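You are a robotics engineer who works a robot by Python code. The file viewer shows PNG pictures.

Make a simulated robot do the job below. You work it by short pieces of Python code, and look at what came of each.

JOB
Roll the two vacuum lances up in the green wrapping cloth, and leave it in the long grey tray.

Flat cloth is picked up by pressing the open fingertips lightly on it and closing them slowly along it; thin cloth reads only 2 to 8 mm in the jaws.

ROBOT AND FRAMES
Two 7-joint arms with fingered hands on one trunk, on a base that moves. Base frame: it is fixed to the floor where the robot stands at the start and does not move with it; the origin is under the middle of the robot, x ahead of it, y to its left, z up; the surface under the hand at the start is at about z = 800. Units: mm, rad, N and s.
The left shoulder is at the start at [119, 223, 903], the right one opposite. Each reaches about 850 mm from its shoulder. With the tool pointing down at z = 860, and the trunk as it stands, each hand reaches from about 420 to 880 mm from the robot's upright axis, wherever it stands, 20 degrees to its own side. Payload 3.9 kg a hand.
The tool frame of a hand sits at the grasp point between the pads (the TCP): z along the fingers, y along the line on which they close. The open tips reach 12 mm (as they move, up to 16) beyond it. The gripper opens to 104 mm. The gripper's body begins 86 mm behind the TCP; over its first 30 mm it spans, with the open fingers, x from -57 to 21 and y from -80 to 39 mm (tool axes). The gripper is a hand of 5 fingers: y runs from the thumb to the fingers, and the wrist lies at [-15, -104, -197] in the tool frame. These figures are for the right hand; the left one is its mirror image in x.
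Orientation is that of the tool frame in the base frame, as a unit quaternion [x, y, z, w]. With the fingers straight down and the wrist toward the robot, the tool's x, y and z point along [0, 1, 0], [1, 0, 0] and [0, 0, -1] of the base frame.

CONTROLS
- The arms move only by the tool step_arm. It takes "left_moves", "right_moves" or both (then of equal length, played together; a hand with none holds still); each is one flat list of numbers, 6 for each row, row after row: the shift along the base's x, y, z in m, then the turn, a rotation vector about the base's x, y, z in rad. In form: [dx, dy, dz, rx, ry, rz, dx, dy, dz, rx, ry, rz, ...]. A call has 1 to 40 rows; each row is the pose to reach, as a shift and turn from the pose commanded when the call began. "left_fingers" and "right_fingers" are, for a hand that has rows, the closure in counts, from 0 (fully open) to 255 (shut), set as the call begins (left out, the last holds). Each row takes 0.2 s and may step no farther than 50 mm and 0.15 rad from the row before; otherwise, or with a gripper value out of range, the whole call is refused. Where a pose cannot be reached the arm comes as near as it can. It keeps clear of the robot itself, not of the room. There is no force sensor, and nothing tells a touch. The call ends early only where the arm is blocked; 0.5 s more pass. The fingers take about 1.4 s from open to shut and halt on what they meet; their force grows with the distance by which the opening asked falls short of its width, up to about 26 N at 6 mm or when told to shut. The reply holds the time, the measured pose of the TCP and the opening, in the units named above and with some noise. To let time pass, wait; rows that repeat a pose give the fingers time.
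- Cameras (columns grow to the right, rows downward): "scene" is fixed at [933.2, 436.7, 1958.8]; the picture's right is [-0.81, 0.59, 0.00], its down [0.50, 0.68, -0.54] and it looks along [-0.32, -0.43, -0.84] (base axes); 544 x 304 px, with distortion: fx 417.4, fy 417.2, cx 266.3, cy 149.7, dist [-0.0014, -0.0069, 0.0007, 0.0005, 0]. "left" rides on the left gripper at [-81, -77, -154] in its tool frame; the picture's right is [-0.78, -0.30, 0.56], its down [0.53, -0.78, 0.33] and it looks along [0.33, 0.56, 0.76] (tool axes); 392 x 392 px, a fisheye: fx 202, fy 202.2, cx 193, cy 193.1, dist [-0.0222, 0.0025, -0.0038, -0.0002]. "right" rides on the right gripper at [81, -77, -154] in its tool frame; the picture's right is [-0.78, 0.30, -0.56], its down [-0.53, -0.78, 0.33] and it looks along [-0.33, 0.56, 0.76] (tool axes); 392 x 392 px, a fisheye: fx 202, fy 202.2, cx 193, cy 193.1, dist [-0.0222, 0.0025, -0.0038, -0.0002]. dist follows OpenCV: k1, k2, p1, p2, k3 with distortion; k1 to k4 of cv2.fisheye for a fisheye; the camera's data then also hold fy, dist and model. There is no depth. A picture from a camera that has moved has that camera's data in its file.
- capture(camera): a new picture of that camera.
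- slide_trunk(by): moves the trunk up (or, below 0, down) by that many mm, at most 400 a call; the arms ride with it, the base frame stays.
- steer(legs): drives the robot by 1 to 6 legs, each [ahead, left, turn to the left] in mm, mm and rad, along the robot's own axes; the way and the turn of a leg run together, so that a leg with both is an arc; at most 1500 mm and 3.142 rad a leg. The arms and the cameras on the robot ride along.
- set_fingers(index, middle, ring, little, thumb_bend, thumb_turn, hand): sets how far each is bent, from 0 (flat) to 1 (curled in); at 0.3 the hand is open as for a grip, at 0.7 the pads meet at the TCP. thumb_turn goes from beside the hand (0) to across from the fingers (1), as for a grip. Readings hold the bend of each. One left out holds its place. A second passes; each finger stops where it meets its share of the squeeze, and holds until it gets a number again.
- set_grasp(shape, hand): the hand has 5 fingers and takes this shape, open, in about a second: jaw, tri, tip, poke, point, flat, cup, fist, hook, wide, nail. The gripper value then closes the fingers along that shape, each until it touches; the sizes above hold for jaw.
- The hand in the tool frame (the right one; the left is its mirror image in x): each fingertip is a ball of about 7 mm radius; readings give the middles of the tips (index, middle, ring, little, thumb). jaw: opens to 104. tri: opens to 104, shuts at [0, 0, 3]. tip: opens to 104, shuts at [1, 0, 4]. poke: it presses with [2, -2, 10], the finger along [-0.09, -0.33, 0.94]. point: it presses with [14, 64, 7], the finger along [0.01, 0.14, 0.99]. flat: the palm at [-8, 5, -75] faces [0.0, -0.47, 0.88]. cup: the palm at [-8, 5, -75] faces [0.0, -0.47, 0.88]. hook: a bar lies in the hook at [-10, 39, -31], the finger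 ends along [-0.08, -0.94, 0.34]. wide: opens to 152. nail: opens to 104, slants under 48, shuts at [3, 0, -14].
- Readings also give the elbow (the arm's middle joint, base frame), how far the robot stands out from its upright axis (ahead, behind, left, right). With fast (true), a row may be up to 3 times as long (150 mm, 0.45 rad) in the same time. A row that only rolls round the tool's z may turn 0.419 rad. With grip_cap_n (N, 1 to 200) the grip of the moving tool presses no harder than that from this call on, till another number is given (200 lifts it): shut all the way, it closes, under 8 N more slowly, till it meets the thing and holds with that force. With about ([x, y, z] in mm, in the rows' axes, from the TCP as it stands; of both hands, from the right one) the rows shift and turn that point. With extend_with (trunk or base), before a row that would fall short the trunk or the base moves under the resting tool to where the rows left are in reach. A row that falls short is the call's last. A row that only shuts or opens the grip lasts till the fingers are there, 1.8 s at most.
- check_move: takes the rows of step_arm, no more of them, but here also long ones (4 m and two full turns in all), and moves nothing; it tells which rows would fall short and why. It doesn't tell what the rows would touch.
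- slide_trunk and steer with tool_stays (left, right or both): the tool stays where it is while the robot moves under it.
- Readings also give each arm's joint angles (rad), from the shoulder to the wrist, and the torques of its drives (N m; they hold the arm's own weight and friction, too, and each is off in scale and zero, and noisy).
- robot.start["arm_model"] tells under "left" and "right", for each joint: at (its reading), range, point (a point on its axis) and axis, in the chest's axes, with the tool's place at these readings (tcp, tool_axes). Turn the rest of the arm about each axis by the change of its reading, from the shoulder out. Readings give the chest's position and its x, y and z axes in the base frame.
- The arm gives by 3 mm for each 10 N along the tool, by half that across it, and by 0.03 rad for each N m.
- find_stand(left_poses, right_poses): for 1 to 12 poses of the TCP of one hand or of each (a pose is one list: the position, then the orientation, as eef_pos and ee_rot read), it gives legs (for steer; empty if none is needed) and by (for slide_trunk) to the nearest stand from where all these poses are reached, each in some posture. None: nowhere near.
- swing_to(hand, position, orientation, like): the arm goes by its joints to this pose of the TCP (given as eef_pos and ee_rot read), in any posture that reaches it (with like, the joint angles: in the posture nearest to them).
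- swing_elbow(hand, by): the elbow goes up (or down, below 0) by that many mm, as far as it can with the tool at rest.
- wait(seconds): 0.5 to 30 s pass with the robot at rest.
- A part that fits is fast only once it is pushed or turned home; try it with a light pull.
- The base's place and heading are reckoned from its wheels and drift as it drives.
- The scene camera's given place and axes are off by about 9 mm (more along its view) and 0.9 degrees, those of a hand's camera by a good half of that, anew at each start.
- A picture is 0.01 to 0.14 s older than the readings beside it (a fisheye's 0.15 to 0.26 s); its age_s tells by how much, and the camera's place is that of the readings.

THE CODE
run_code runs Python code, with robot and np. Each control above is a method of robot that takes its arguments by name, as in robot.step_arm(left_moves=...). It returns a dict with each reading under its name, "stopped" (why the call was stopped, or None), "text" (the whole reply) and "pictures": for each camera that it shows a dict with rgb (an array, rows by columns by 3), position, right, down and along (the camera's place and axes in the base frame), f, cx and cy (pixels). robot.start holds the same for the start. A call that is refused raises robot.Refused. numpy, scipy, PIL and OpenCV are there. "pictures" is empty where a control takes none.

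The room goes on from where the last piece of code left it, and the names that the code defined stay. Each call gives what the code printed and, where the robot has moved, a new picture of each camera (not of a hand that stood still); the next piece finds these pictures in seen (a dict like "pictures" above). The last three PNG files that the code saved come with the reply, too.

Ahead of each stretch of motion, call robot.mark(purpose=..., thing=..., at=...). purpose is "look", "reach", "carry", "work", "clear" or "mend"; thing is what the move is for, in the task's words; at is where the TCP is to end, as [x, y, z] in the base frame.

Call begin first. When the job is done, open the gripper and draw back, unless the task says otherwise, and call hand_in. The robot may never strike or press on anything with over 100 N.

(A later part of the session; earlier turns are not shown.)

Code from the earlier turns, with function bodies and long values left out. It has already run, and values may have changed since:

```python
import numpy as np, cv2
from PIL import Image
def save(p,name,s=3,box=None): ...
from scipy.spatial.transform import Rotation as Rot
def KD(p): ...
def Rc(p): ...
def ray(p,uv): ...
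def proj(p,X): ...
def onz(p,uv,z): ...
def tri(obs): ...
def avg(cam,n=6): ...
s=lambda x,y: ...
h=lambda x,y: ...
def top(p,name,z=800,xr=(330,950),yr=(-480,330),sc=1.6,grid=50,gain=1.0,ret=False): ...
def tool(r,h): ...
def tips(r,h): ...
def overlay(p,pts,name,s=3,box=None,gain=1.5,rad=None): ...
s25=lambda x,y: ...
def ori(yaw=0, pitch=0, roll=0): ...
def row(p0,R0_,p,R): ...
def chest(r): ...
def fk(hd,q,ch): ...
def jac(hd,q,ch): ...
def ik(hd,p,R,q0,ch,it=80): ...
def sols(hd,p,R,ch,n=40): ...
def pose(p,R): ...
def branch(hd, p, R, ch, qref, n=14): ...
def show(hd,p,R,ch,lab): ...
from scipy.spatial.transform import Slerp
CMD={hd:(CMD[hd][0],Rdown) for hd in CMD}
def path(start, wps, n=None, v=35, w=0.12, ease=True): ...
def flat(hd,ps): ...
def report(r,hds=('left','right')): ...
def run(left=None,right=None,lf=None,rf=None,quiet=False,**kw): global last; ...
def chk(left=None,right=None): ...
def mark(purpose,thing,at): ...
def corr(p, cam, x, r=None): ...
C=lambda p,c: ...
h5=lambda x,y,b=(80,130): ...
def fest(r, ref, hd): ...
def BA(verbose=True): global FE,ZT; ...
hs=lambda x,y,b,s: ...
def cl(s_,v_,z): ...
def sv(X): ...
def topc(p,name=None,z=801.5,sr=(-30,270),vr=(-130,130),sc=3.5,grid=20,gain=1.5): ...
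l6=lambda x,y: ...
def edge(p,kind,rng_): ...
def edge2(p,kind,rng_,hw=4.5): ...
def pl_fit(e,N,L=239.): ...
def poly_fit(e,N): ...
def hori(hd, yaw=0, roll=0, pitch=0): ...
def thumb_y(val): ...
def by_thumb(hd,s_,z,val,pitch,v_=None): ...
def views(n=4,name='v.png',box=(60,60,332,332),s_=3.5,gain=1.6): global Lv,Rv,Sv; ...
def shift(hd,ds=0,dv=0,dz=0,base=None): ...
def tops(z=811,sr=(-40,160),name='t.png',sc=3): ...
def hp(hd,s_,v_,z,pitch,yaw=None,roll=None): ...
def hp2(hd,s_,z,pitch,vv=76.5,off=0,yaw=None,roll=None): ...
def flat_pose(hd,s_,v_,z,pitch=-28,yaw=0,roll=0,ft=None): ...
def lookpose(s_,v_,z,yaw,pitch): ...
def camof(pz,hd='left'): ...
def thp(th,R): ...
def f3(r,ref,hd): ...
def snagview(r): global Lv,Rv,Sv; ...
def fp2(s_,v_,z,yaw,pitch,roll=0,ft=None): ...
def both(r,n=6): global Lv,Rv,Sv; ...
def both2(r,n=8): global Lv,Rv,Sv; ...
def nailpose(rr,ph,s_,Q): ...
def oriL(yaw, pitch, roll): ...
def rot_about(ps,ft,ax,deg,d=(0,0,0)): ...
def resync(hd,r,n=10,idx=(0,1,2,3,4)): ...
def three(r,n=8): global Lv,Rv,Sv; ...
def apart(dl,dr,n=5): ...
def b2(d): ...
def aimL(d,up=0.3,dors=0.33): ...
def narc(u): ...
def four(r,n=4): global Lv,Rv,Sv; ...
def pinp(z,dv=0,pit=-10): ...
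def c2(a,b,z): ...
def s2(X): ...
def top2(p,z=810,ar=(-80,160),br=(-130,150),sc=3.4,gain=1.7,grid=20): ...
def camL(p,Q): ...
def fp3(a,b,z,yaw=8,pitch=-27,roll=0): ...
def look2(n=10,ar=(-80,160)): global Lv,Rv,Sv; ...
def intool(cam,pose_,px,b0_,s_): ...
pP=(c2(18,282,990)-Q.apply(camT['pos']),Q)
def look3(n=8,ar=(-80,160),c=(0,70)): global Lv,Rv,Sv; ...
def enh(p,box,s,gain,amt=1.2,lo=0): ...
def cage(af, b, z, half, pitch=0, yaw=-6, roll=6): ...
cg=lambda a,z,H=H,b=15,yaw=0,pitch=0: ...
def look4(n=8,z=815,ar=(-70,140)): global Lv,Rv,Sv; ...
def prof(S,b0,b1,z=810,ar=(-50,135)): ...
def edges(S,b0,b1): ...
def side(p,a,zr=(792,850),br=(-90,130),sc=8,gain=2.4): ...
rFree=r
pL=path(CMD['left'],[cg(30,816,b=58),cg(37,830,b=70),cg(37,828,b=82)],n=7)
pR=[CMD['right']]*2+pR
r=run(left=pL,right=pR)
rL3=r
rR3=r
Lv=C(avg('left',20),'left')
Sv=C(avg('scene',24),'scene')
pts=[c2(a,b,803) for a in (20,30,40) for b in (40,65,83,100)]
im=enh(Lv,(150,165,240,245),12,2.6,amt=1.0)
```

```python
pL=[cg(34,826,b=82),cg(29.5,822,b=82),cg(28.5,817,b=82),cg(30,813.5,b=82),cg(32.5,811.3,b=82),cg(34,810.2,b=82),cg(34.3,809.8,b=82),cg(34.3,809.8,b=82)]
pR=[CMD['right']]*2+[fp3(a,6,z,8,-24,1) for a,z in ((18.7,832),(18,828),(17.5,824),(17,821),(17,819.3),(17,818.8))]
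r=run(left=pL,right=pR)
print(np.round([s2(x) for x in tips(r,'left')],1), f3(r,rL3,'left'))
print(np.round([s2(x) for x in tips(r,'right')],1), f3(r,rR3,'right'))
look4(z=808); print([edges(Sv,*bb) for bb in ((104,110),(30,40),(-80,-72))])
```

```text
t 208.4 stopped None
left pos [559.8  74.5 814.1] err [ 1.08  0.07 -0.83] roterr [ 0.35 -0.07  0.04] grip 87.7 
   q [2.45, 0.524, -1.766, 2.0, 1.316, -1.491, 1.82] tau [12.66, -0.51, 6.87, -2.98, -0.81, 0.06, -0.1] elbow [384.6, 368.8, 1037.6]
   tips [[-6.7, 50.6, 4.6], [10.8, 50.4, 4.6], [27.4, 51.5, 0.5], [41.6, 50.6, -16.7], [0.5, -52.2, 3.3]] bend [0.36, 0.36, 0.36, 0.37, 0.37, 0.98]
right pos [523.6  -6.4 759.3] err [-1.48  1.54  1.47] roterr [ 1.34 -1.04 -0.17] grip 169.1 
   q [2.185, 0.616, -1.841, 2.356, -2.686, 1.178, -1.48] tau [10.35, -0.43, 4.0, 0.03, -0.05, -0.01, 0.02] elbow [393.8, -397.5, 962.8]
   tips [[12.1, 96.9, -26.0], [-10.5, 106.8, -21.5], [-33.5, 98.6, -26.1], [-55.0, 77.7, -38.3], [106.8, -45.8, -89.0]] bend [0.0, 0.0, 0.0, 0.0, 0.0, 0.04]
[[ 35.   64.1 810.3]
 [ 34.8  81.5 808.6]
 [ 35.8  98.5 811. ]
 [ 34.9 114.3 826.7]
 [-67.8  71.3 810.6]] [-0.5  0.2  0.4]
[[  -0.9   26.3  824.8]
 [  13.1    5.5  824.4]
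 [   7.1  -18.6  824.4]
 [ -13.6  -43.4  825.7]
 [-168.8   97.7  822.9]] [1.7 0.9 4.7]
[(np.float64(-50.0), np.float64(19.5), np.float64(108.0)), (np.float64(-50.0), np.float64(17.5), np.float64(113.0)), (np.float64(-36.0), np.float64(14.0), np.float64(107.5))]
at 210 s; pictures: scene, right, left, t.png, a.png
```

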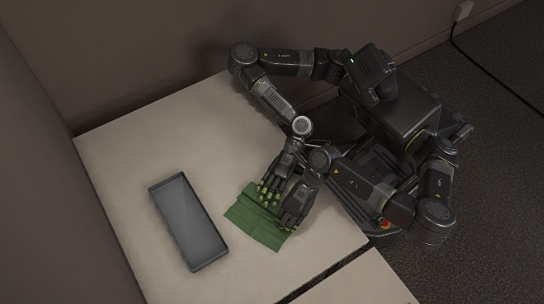

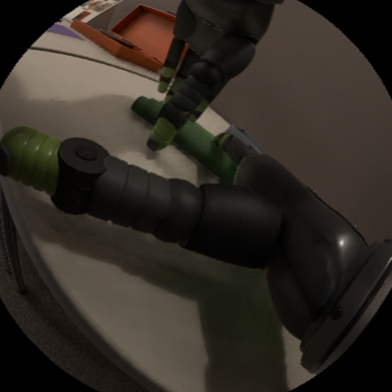

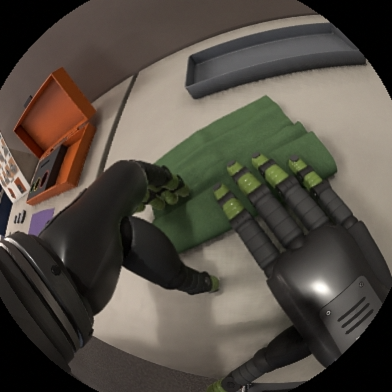

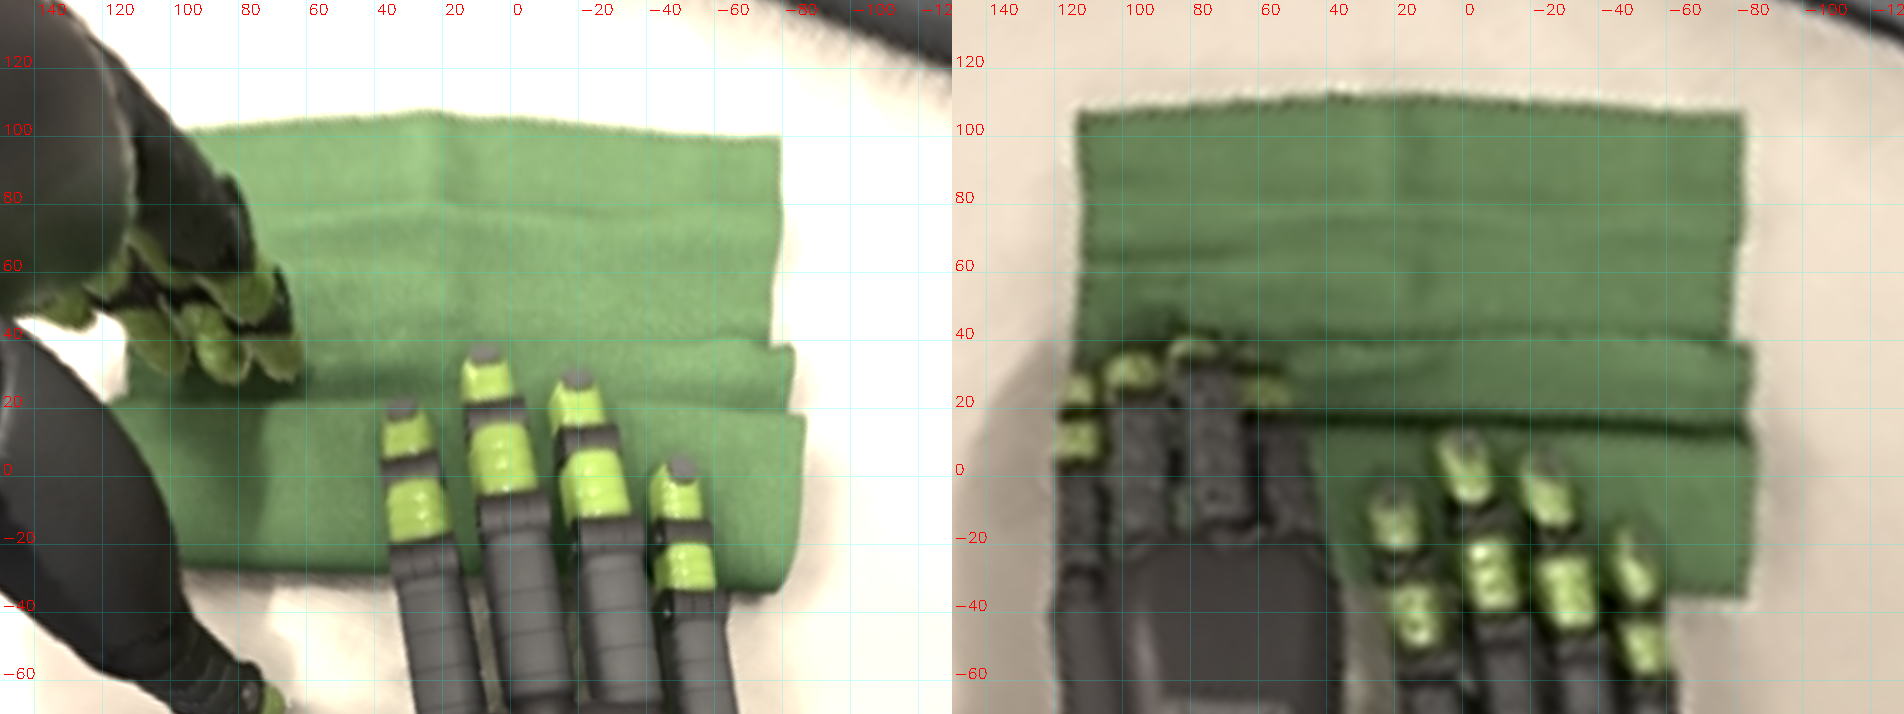

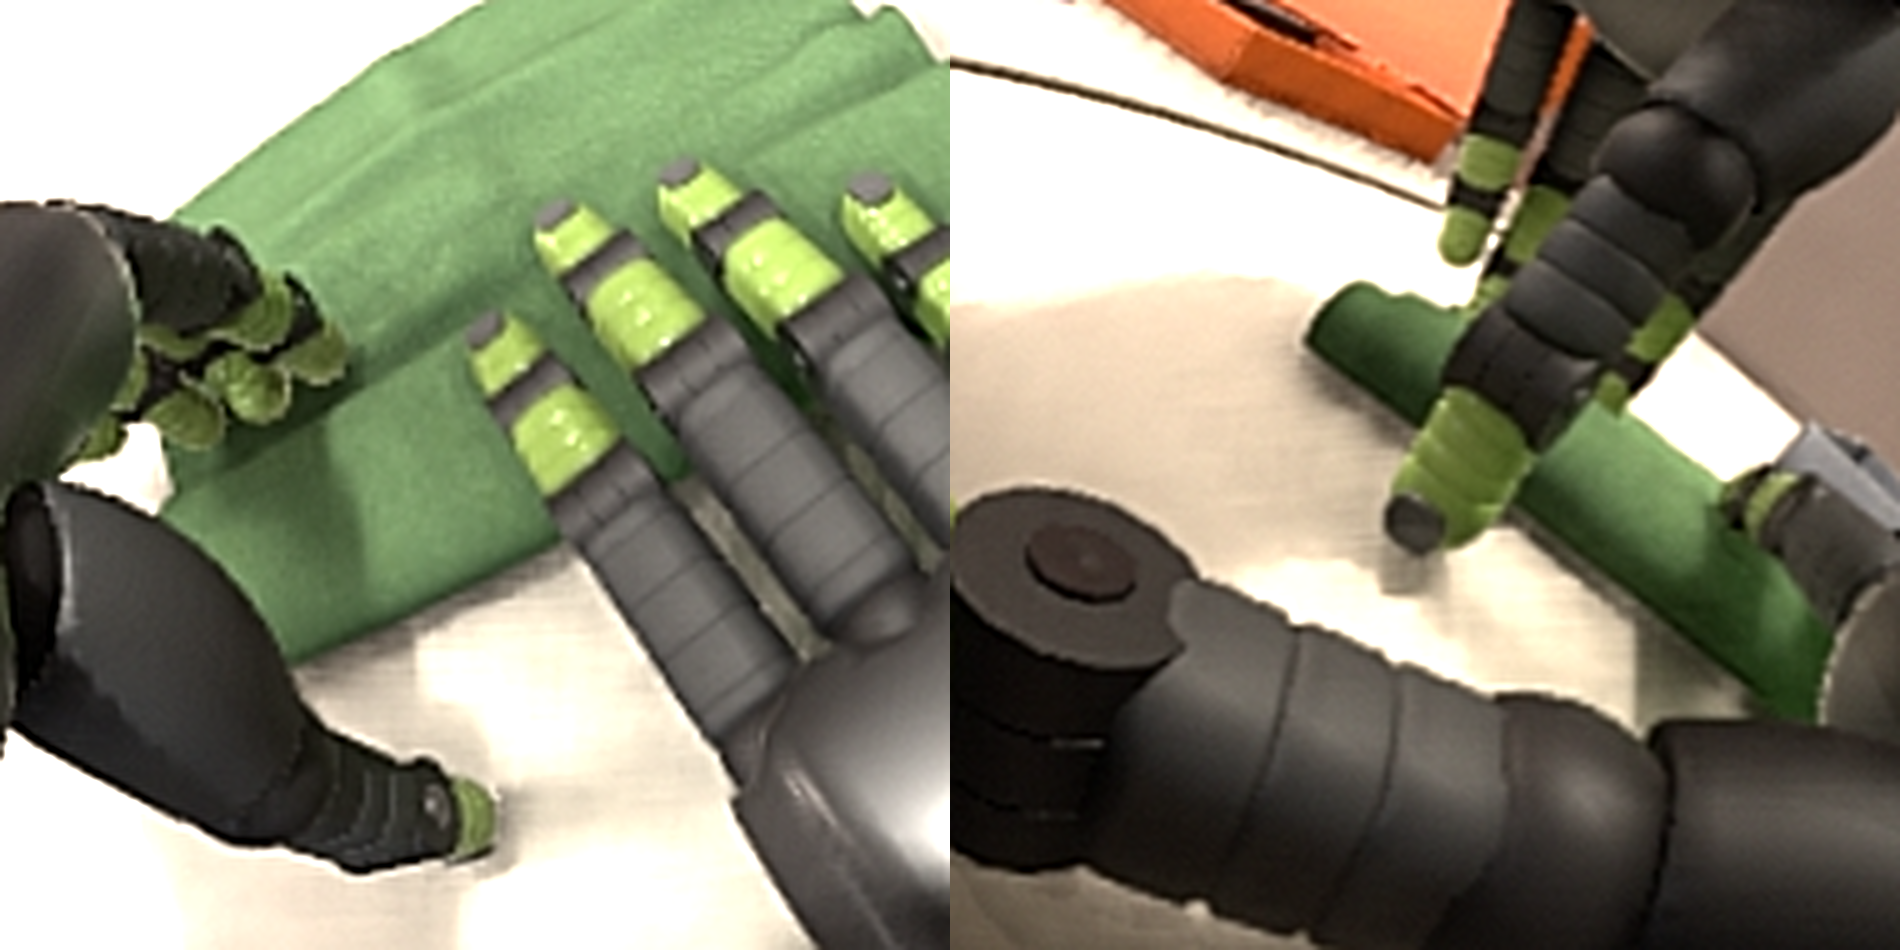

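```python
aa=[17,18,21,26,32,38,43,46]; zz=[818.8,818.6,818.2,817.5,816.8,816.3,816,816]
pR=[fp3(a,6,z,8,-24,1) for a,z in zip(aa,zz)]
pL=[cg(34.3,808.2,b=82)]*len(pR)
mark('work','green wrapping cloth',pR[-1][0])
r=run(left=pL,right=pR)
print(np.round([s2(x) for x in tips(r,'left')],1), f3(r,rL3,'left'))
print(np.round([s2(x) for x in tips(r,'right')],1), f3(r,rFree,'right'))
look4(z=808); print([edges(Sv,*bb) for bb in ((104,110),(35,45),(-80,-72))])
```

```text
t 212.1 stopped None
left pos [558.8  74.2 814.2] err [ 0.08 -0.23  0.87] roterr [ 0.51 -0.06 -0.21] grip 87.7 
   q [2.491, 0.52, -1.794, 2.007, 1.333, -1.471, 1.829] tau [12.11, -1.01, 6.24, -2.5, -0.46, -0.04, -0.07] elbow [376.5, 367.2, 1044.3]
   tips [[-6.7, 50.6, 4.6], [10.8, 50.4, 4.6], [27.4, 51.5, 0.5], [41.6, 50.6, -16.7], [0.5, -52.2, 3.3]] bend [0.36, 0.36, 0.36, 0.37, 0.37, 0.98]
right pos [553.2   2.2 757.6] err [0.51 1.26 2.57] roterr [ 1.2  -1.28 -0.02] grip 169.1 
   q [2.203, 0.586, -1.85, 2.258, -2.67, 1.11, -1.504] tau [10.39, -0.06, 4.28, -0.76, 0.1, -0.11, -0.04] elbow [393.7, -388.9, 958.9]
   tips [[12.4, 98.0, -26.5], [-11.9, 105.8, -19.7], [-32.3, 98.5, -25.1], [-54.9, 78.1, -38.8], [106.8, -45.8, -89.0]] bend [0.0, 0.0, 0.0, 0.0, 0.0, 0.04]
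[[ 33.9  63.9 810.5]
 [ 33.8  81.3 808.8]
 [ 34.9  98.3 811.3]
 [ 34.  114.1 827. ]
 [-68.9  71.6 810.7]] [ 0.4 -0.1  1.9]
[[  30.4   26.3  824.2]
 [  43.8    3.8  820.9]
 [  38.   -17.7  822.1]
 [  17.2  -43.7  825. ]
 [-138.5   96.8  820.6]] [-1.  -0.7  7.8]
[(np.float64(-50.0), np.float64(3.5), np.float64(108.0)), (np.float64(-50.0), np.float64(30.0), np.float64(113.5)), (np.float64(-19.0), np.float64(35.5), np.float64(109.0))]
at 213 s; pictures: scene, right, t.png, a.png
```

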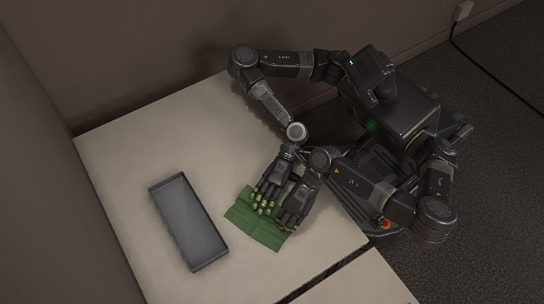

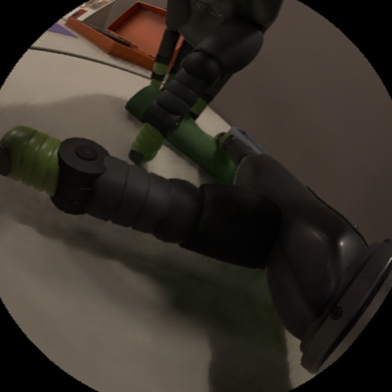

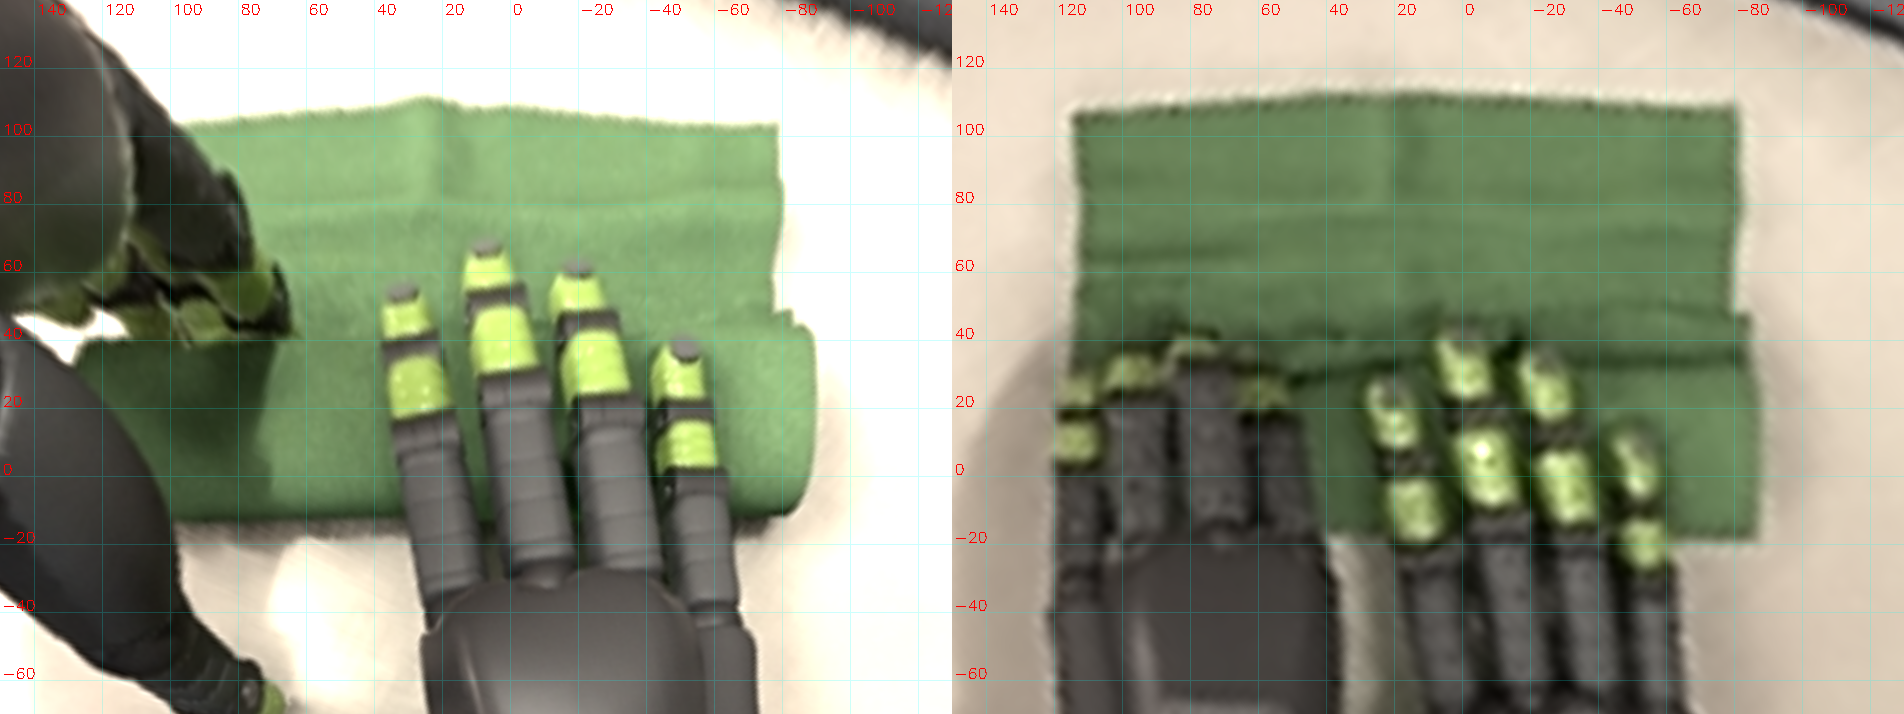

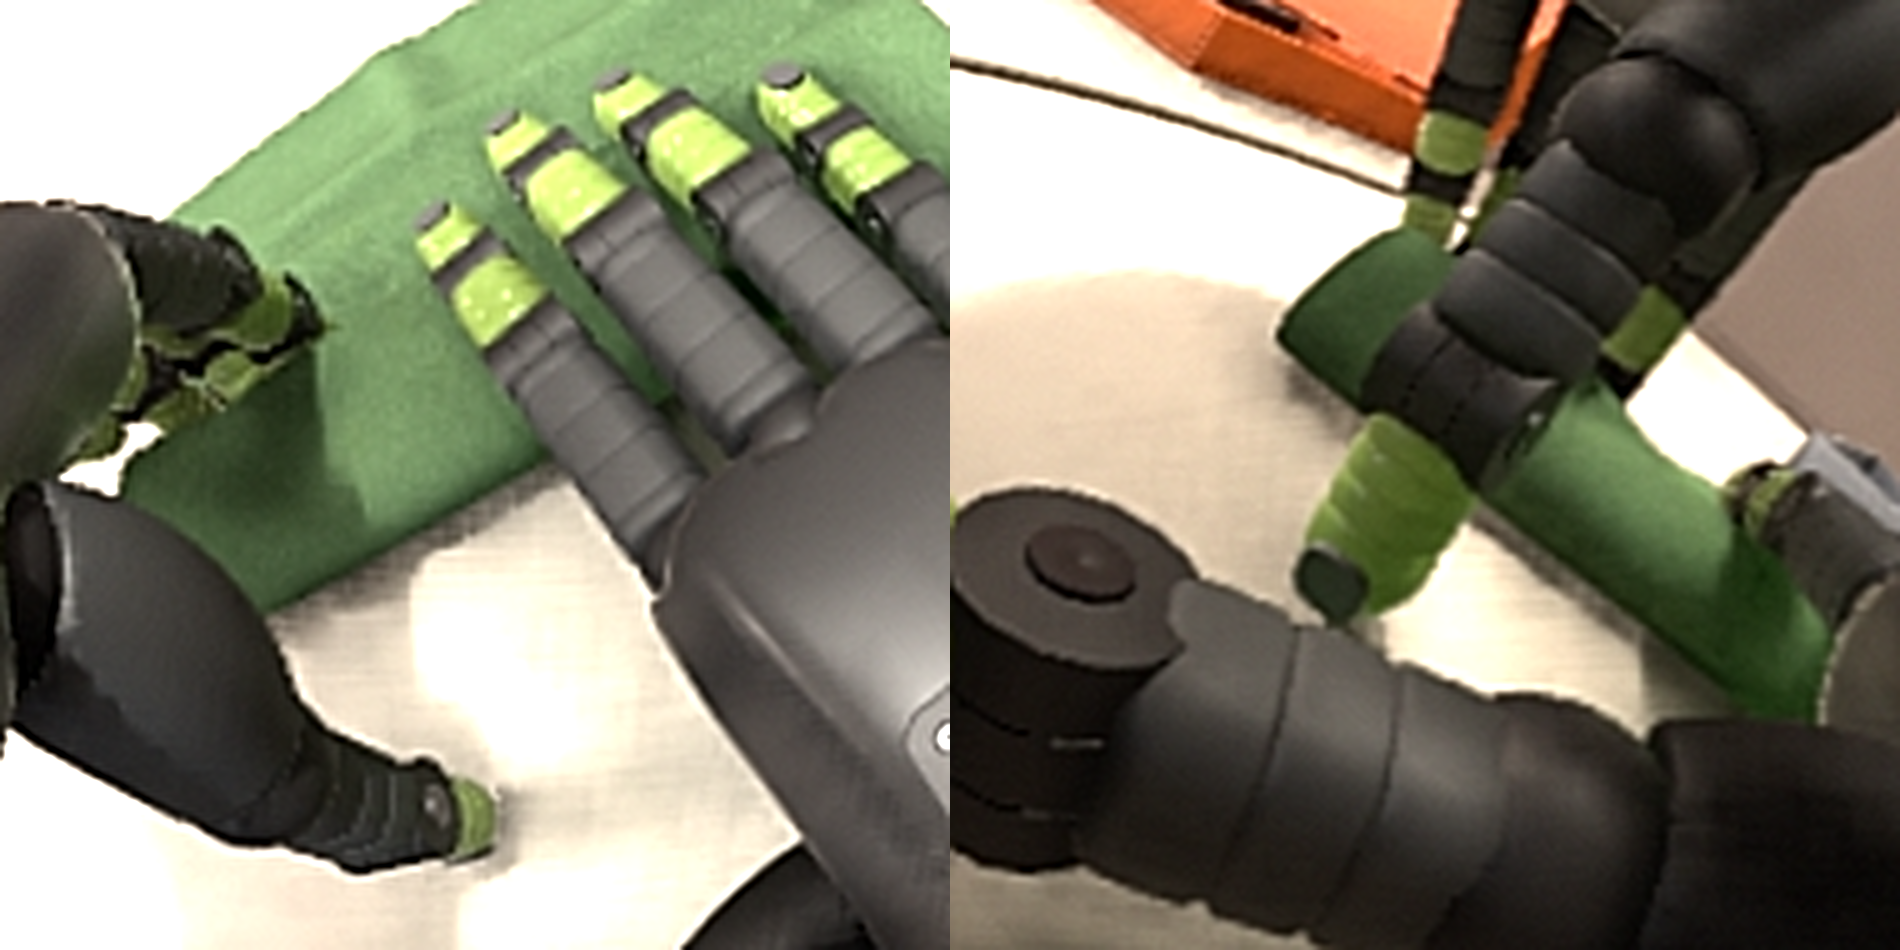

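```python
p0,R0=CMD['left']; pE,RE=pP
sl=Slerp([0,1],Rot.concatenate([R0,RE]))
wpL=[cg(39,813,b=82),cg(50,836,b=84),(c2(12,95,864),sl(0.1)),(c2(45,128,870),sl(0.45)),(c2(92,163,866),sl(0.8)),(pE,RE)]
pL=path(CMD['left'],wpL,n=14)
aa=[46,47,49,52,56,61,66,71,76,80,83,84,84,84]
pR=[fp3(a,6+3*(a-46)/38,816.2-1.9*(a-46)/38,8,-24,1) for a in aa]
for l,r_ in zip(pL,pR):
    print(np.round(s2(l[0]+l[1].apply([0,-56,2])),0),np.round(s2(l[0]+l[1].apply([-6,53,4])),0),'| R index',np.round(s2(r_[0]+r_[1].apply([11.4,96.8,-25])),0),'thumb',np.round(s2(r_[0]+r_[1].apply([106.8,-45.8,-89])),0))
t=chk(left=pL,right=pR)
```

```text
[-69.  71. 815.] [ 40.  65. 813.] | R index [ 31.  25. 818.] thumb [-138.   97.  820.]
[-62.  72. 828.] [ 47.  66. 827.] | R index [ 32.  25. 818.] thumb [-137.   97.  820.]
[-52.  80. 849.] [ 56.  73. 849.] | R index [ 34.  25. 817.] thumb [-135.   97.  819.]
[-42.  99. 861.] [ 67.  89. 864.] | R index [ 37.  26. 817.] thumb [-132.   97.  819.]
[-32. 111. 862.] [ 76.  99. 869.] | R index [ 41.  26. 817.] thumb [-128.   97.  819.]
[-23. 121. 862.] [ 85. 106. 873.] | R index [ 46.  26. 817.] thumb [-123.   98.  819.]
[-12. 130. 861.] [ 94. 114. 876.] | R index [ 51.  27. 817.] thumb [-118.   98.  819.]
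[ -0. 141. 858.] [105. 123. 878.] | R index [ 56.  27. 816.] thumb [-113.   99.  818.]
[ 13. 152. 855.] [118. 133. 880.] | R index [ 61.  27. 816.] thumb [-108.   99.  818.]
[ 28. 162. 852.] [132. 143. 881.] | R index [ 65.  28. 816.] thumb [-104.   99.  818.]
[ 45. 173. 848.] [147. 153. 882.] | R index [ 68.  28. 816.] thumb [-101.  100.  818.]
[ 63. 182. 845.] [164. 162. 883.] | R index [ 69.  28. 816.] thumb [-100.  100.  818.]
[ 75. 187. 843.] [175. 168. 883.] | R index [ 69.  28. 816.] thumb [-100.  100.  818.]
[ 79. 189. 842.] [179. 170. 883.] | R index [ 69.  28. 816.] thumb [-100.  100.  818.]
every row is in reach
left fingertips at the last pose, as now bent (base frame): [[713.0, 227.0, 882.0], [716.0, 237.0, 869.0], [717.0, 250.0, 859.0], [714.0, 272.0, 857.0], [618.0, 215.0, 843.0]]
right fingertips at the last pose, as now bent (base frame): [[653.0, 60.0, 818.0], [672.0, 44.0, 814.0], [675.0, 20.0, 815.0], [662.0, -10.0, 819.0], [470.0, 76.0, 817.0]]
at 213 s; pictures: scene
```

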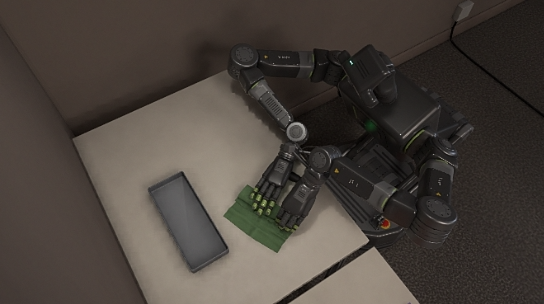

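```python
pR=[fp3(a,6,816.2-1.9*(a-46)/38,8,-24,1) for a in aa]
mark('work','green wrapping cloth',pR[-1][0])
r=run(left=pL,right=pR)
print(np.round([s2(x) for x in tips(r,'right')],1), f3(r,rFree,'right'))
look3(10,ar=(-40,170),c=(35,70)); print([edges(Sv,*bb) for bb in ((95,105),(55,75),(-78,-68))])
```

```text
t 216.6 stopped None
left pos [666.  224.5 861.9] err [ 0.44 -1.48 -0.71] roterr [ 0.34 -0.05  0.09] grip 87.7 
   q [2.159, 1.234, -1.731, 1.857, 1.37, -0.246, 1.168] tau [11.07, -2.81, 8.95, -0.71, -0.17, 1.17, -0.15] elbow [246.0, 527.2, 925.8]
   tips [[-6.7, 50.6, 4.6], [10.8, 50.4, 4.6], [27.4, 51.5, 0.5], [41.6, 50.6, -16.7], [0.5, -52.2, 3.3]] bend [0.36, 0.36, 0.36, 0.37, 0.37, 0.98]
right pos [589.8  13.8 754.1] err [0.94 1.24 0.77] roterr [ 0.87 -0.91 -0.08] grip 168.7 
   q [2.176, 0.538, -1.852, 2.108, -2.648, 1.018, -1.555] tau [12.79, -0.75, 5.05, 0.09, -0.04, -0.08, 0.05] elbow [404.4, -372.9, 961.6]
   tips [[11.7, 96.8, -25.4], [-11.9, 105.8, -19.7], [-33.0, 97.7, -23.6], [-54.9, 76.3, -38.3], [106.8, -45.8, -89.0]] bend [0.0, 0.0, 0.0, 0.0, 0.0, 0.04]
[[ 68.8  25.5 818.6]
 [ 82.7   3.8 816.7]
 [ 76.9 -18.4 816.3]
 [ 54.7 -43.9 820. ]
 [-99.5  97.  817.5]] [2.9 1.9 3.6]
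[(np.float64(0.0), np.float64(3.5), np.float64(108.5)), (np.float64(1.0), np.float64(4.5), np.float64(111.0)), (np.float64(-1.0), np.float64(3.0), np.float64(109.0))]
at 217 s; pictures: scene, right, left, t.png, v.png
```

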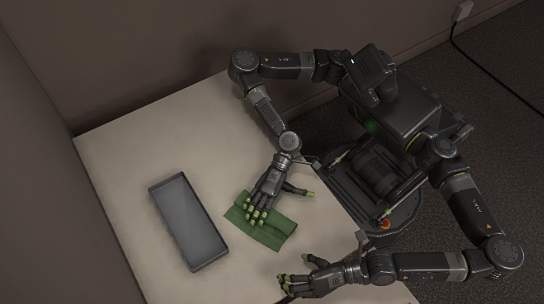

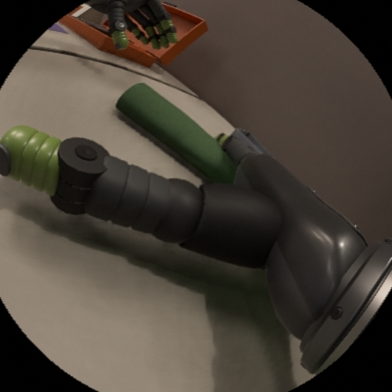

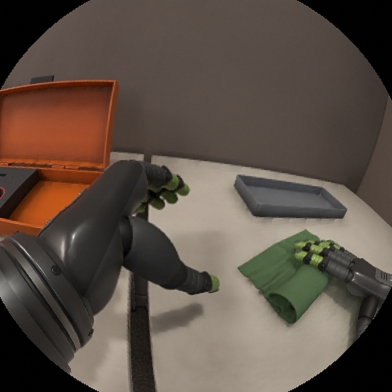

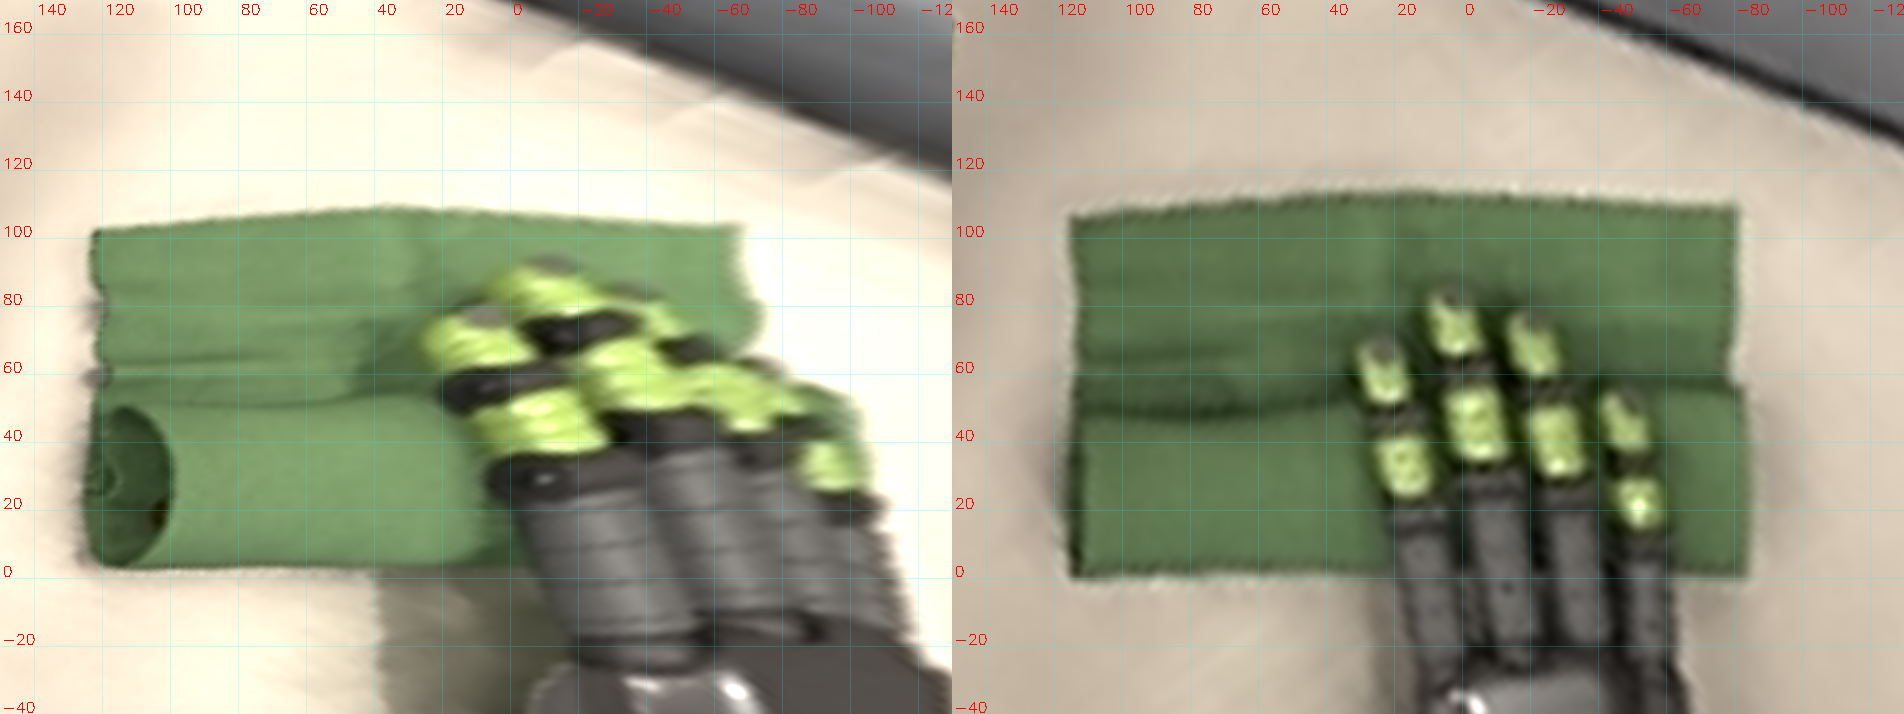

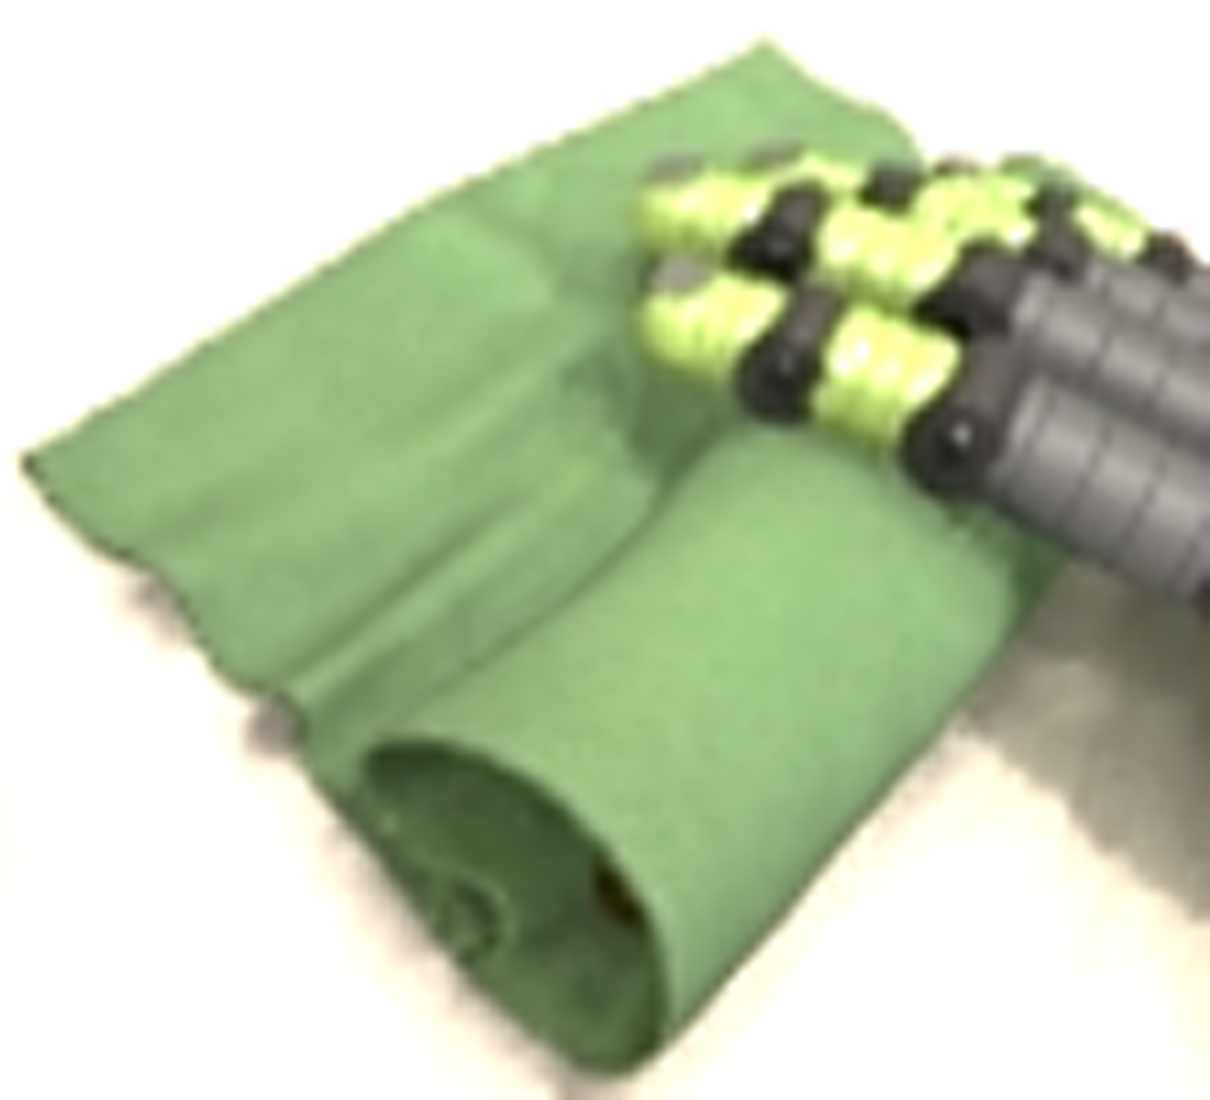

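```python
print(np.round([s2(np.array([745,-222,827.])),s2(np.array([770,67,827.]))],1))
pR=[fp3(a,6,z,8,-24,1) for a,z in ((87,813.6),(92,812.9),(97,812.3),(100,812.1))]
pR+=path(pR[-1],[fp3(99,6,826,8,-24,1),fp3(90,9,839,8,-24,1),fp3(64,16,839,8,-24,1)],n=8)
r=run(right=pR); rR4=r
print(np.round([s2(x) for x in tips(r,'right')],1), f3(r,rFree,'right'))
look3(10,ar=(-40,170),c=(40,70)); print([edges(Sv,*bb) for bb in ((95,105),(55,75),(-78,-68))])
```

```text
[[  69.9 -267.7  827. ]
 [ 182.2   -0.2  827. ]]
t 220.1 stopped None
right pos [566.9  15.6 777.4] err [ 0.14 -0.36 -0.63] roterr [ 1.02 -0.45 -0.1 ] grip 168.6 
   q [2.248, 0.541, -1.827, 2.182, -2.569, 1.072, -1.539] tau [13.61, 0.26, 6.6, -0.95, -0.99, -0.02, -0.02] elbow [400.3, -376.6, 976.9]
   tips [[11.7, 96.8, -25.4], [-11.9, 105.8, -19.7], [-33.0, 97.7, -23.6], [-55.2, 74.3, -36.4], [106.8, -45.8, -89.0]] bend [0.0, 0.0, 0.0, 0.0, 0.0, 0.04]
[[  48.    33.9  841.4]
 [  61.9   12.1  839.4]
 [  56.   -10.   838.9]
 [  32.9  -35.9  840.1]
 [-120.3  105.4  841.9]] [-1.  -0.2  0.8]
[(np.float64(2.0), np.float64(5.0), np.float64(108.0)), (np.float64(2.0), np.float64(5.0), np.float64(111.0)), (np.float64(1.0), np.float64(4.5), np.float64(107.5))]
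at 220 s; pictures: scene, right, t.png, v.png
```

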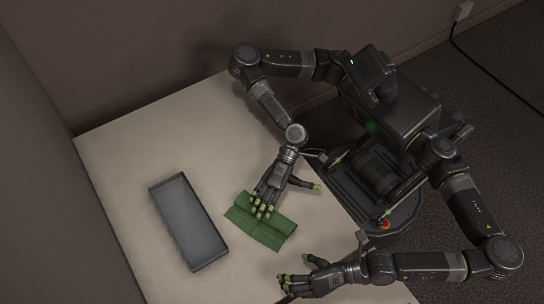

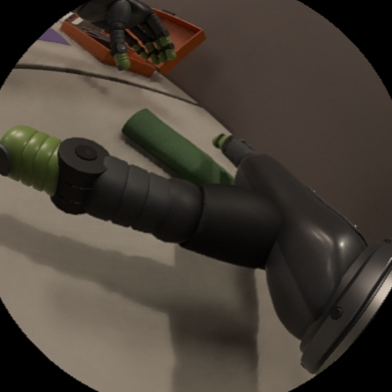

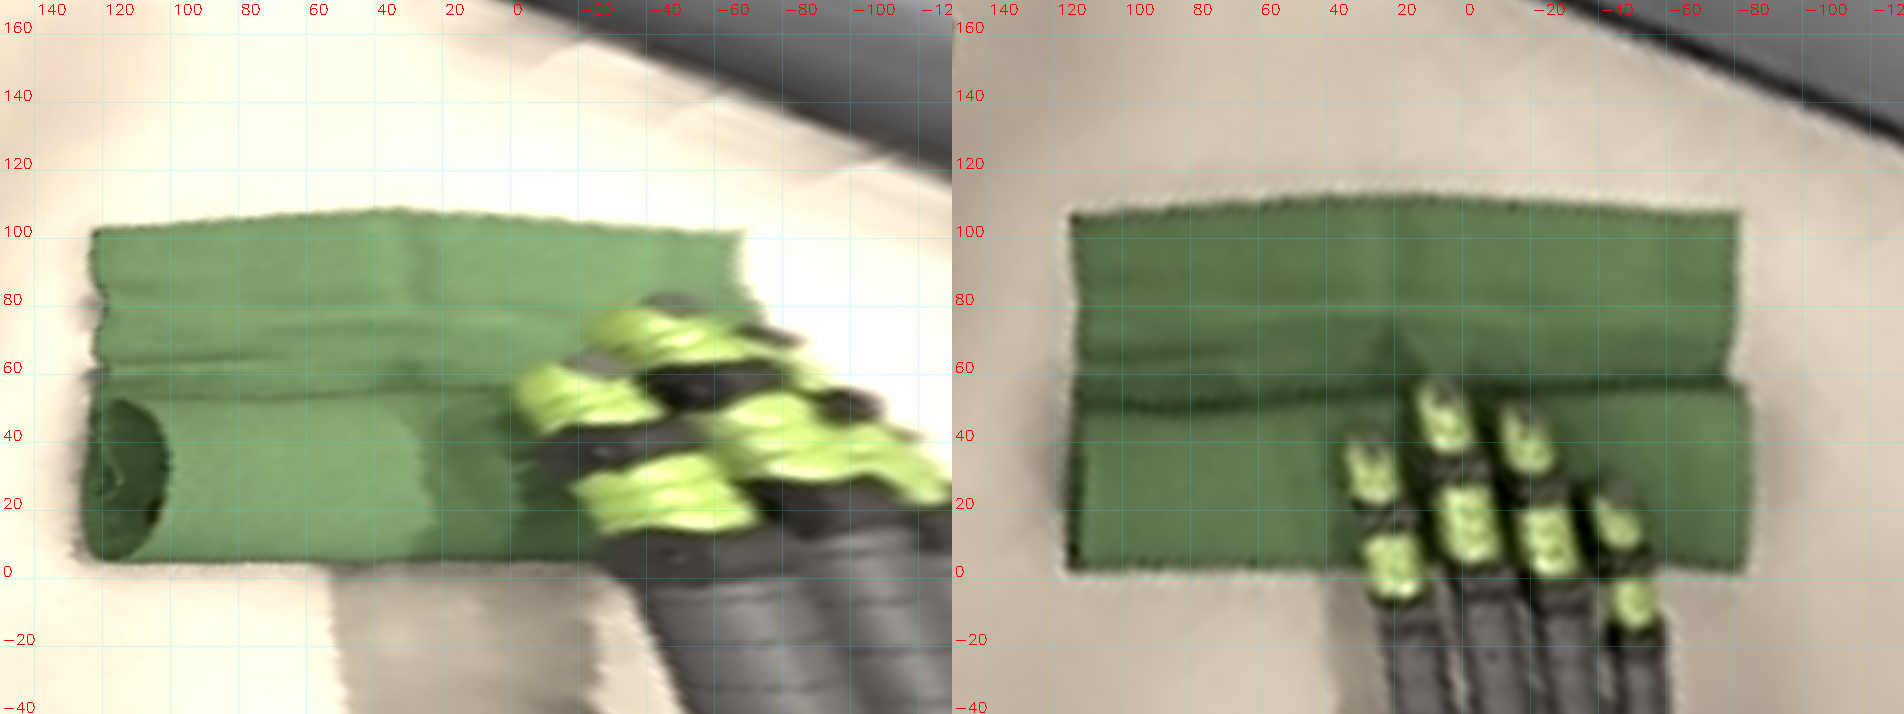

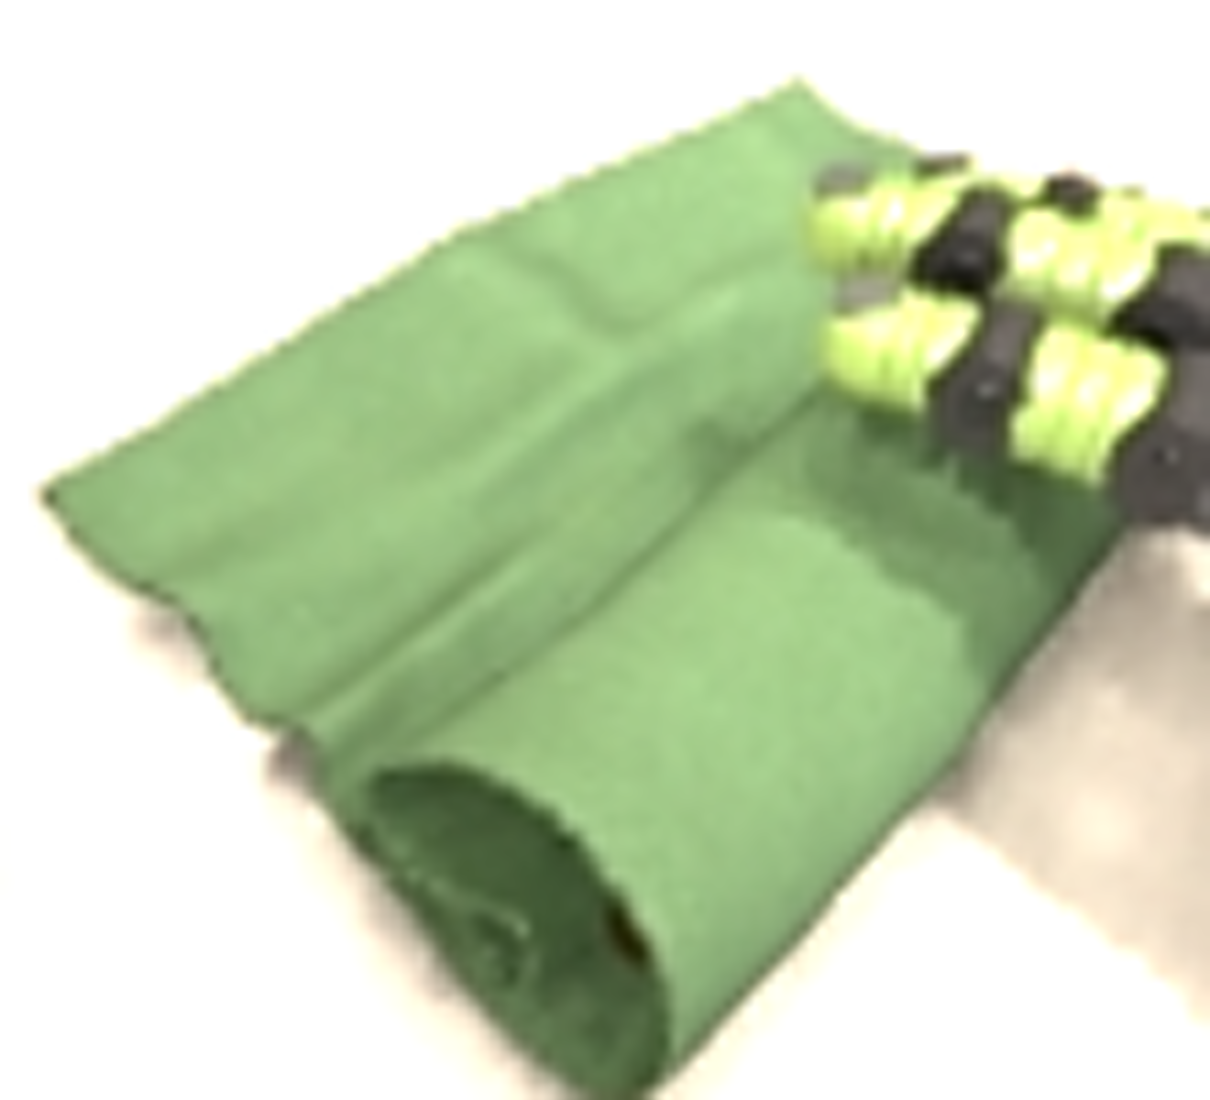

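```python
pR=[fp3(a,14,z,8,-24,1) for a,z in ((61,836),(57,830),(55,823),(55,818.5),(57,817.0),(62,816.2),(69,815.2),(77,814.2),(85,813.3),(91,812.7),(93,812.6))]
mark('work','green wrapping cloth',pR[-1][0])
r=run(right=pR)
print(np.round([s2(x) for x in tips(r,'right')],1), f3(r,rFree,'right'))
look3(10,ar=(-20,190),c=(60,70)); print([edges(Sv,*bb) for bb in ((95,105),(55,75),(-78,-68))])
```

```text
t 222.7 stopped None
right pos [595.3  23.2 756.2] err [0.32 0.27 4.57] roterr [ 1.05 -1.98 -0.18] grip 168.9 
   q [2.171, 0.51, -1.847, 2.082, -2.667, 1.025, -1.546] tau [10.55, -0.57, 3.49, -0.36, 0.64, -0.03, 0.13] elbow [411.3, -367.3, 957.9]
   tips [[12.9, 97.8, -26.6], [-11.5, 107.7, -20.0], [-32.3, 99.2, -25.6], [-55.2, 77.3, -37.5], [106.8, -45.8, -89.0]] bend [0.0, 0.0, 0.0, 0.0, 0.0, 0.04]
[[ 75.9  34.  823.5]
 [ 91.1  11.6 821.6]
 [ 84.1 -10.4 822.5]
 [ 62.8 -36.7 823.1]
 [-92.4 104.6 817.6]] [2.2 1.6 8.4]
[(np.float64(16.5), np.float64(19.0), np.float64(109.0)), (np.float64(19.0), np.float64(22.5), np.float64(113.0)), (np.float64(30.5), np.float64(34.5), np.float64(122.0))]
at 223 s; pictures: scene, right, t.png, v.png
```

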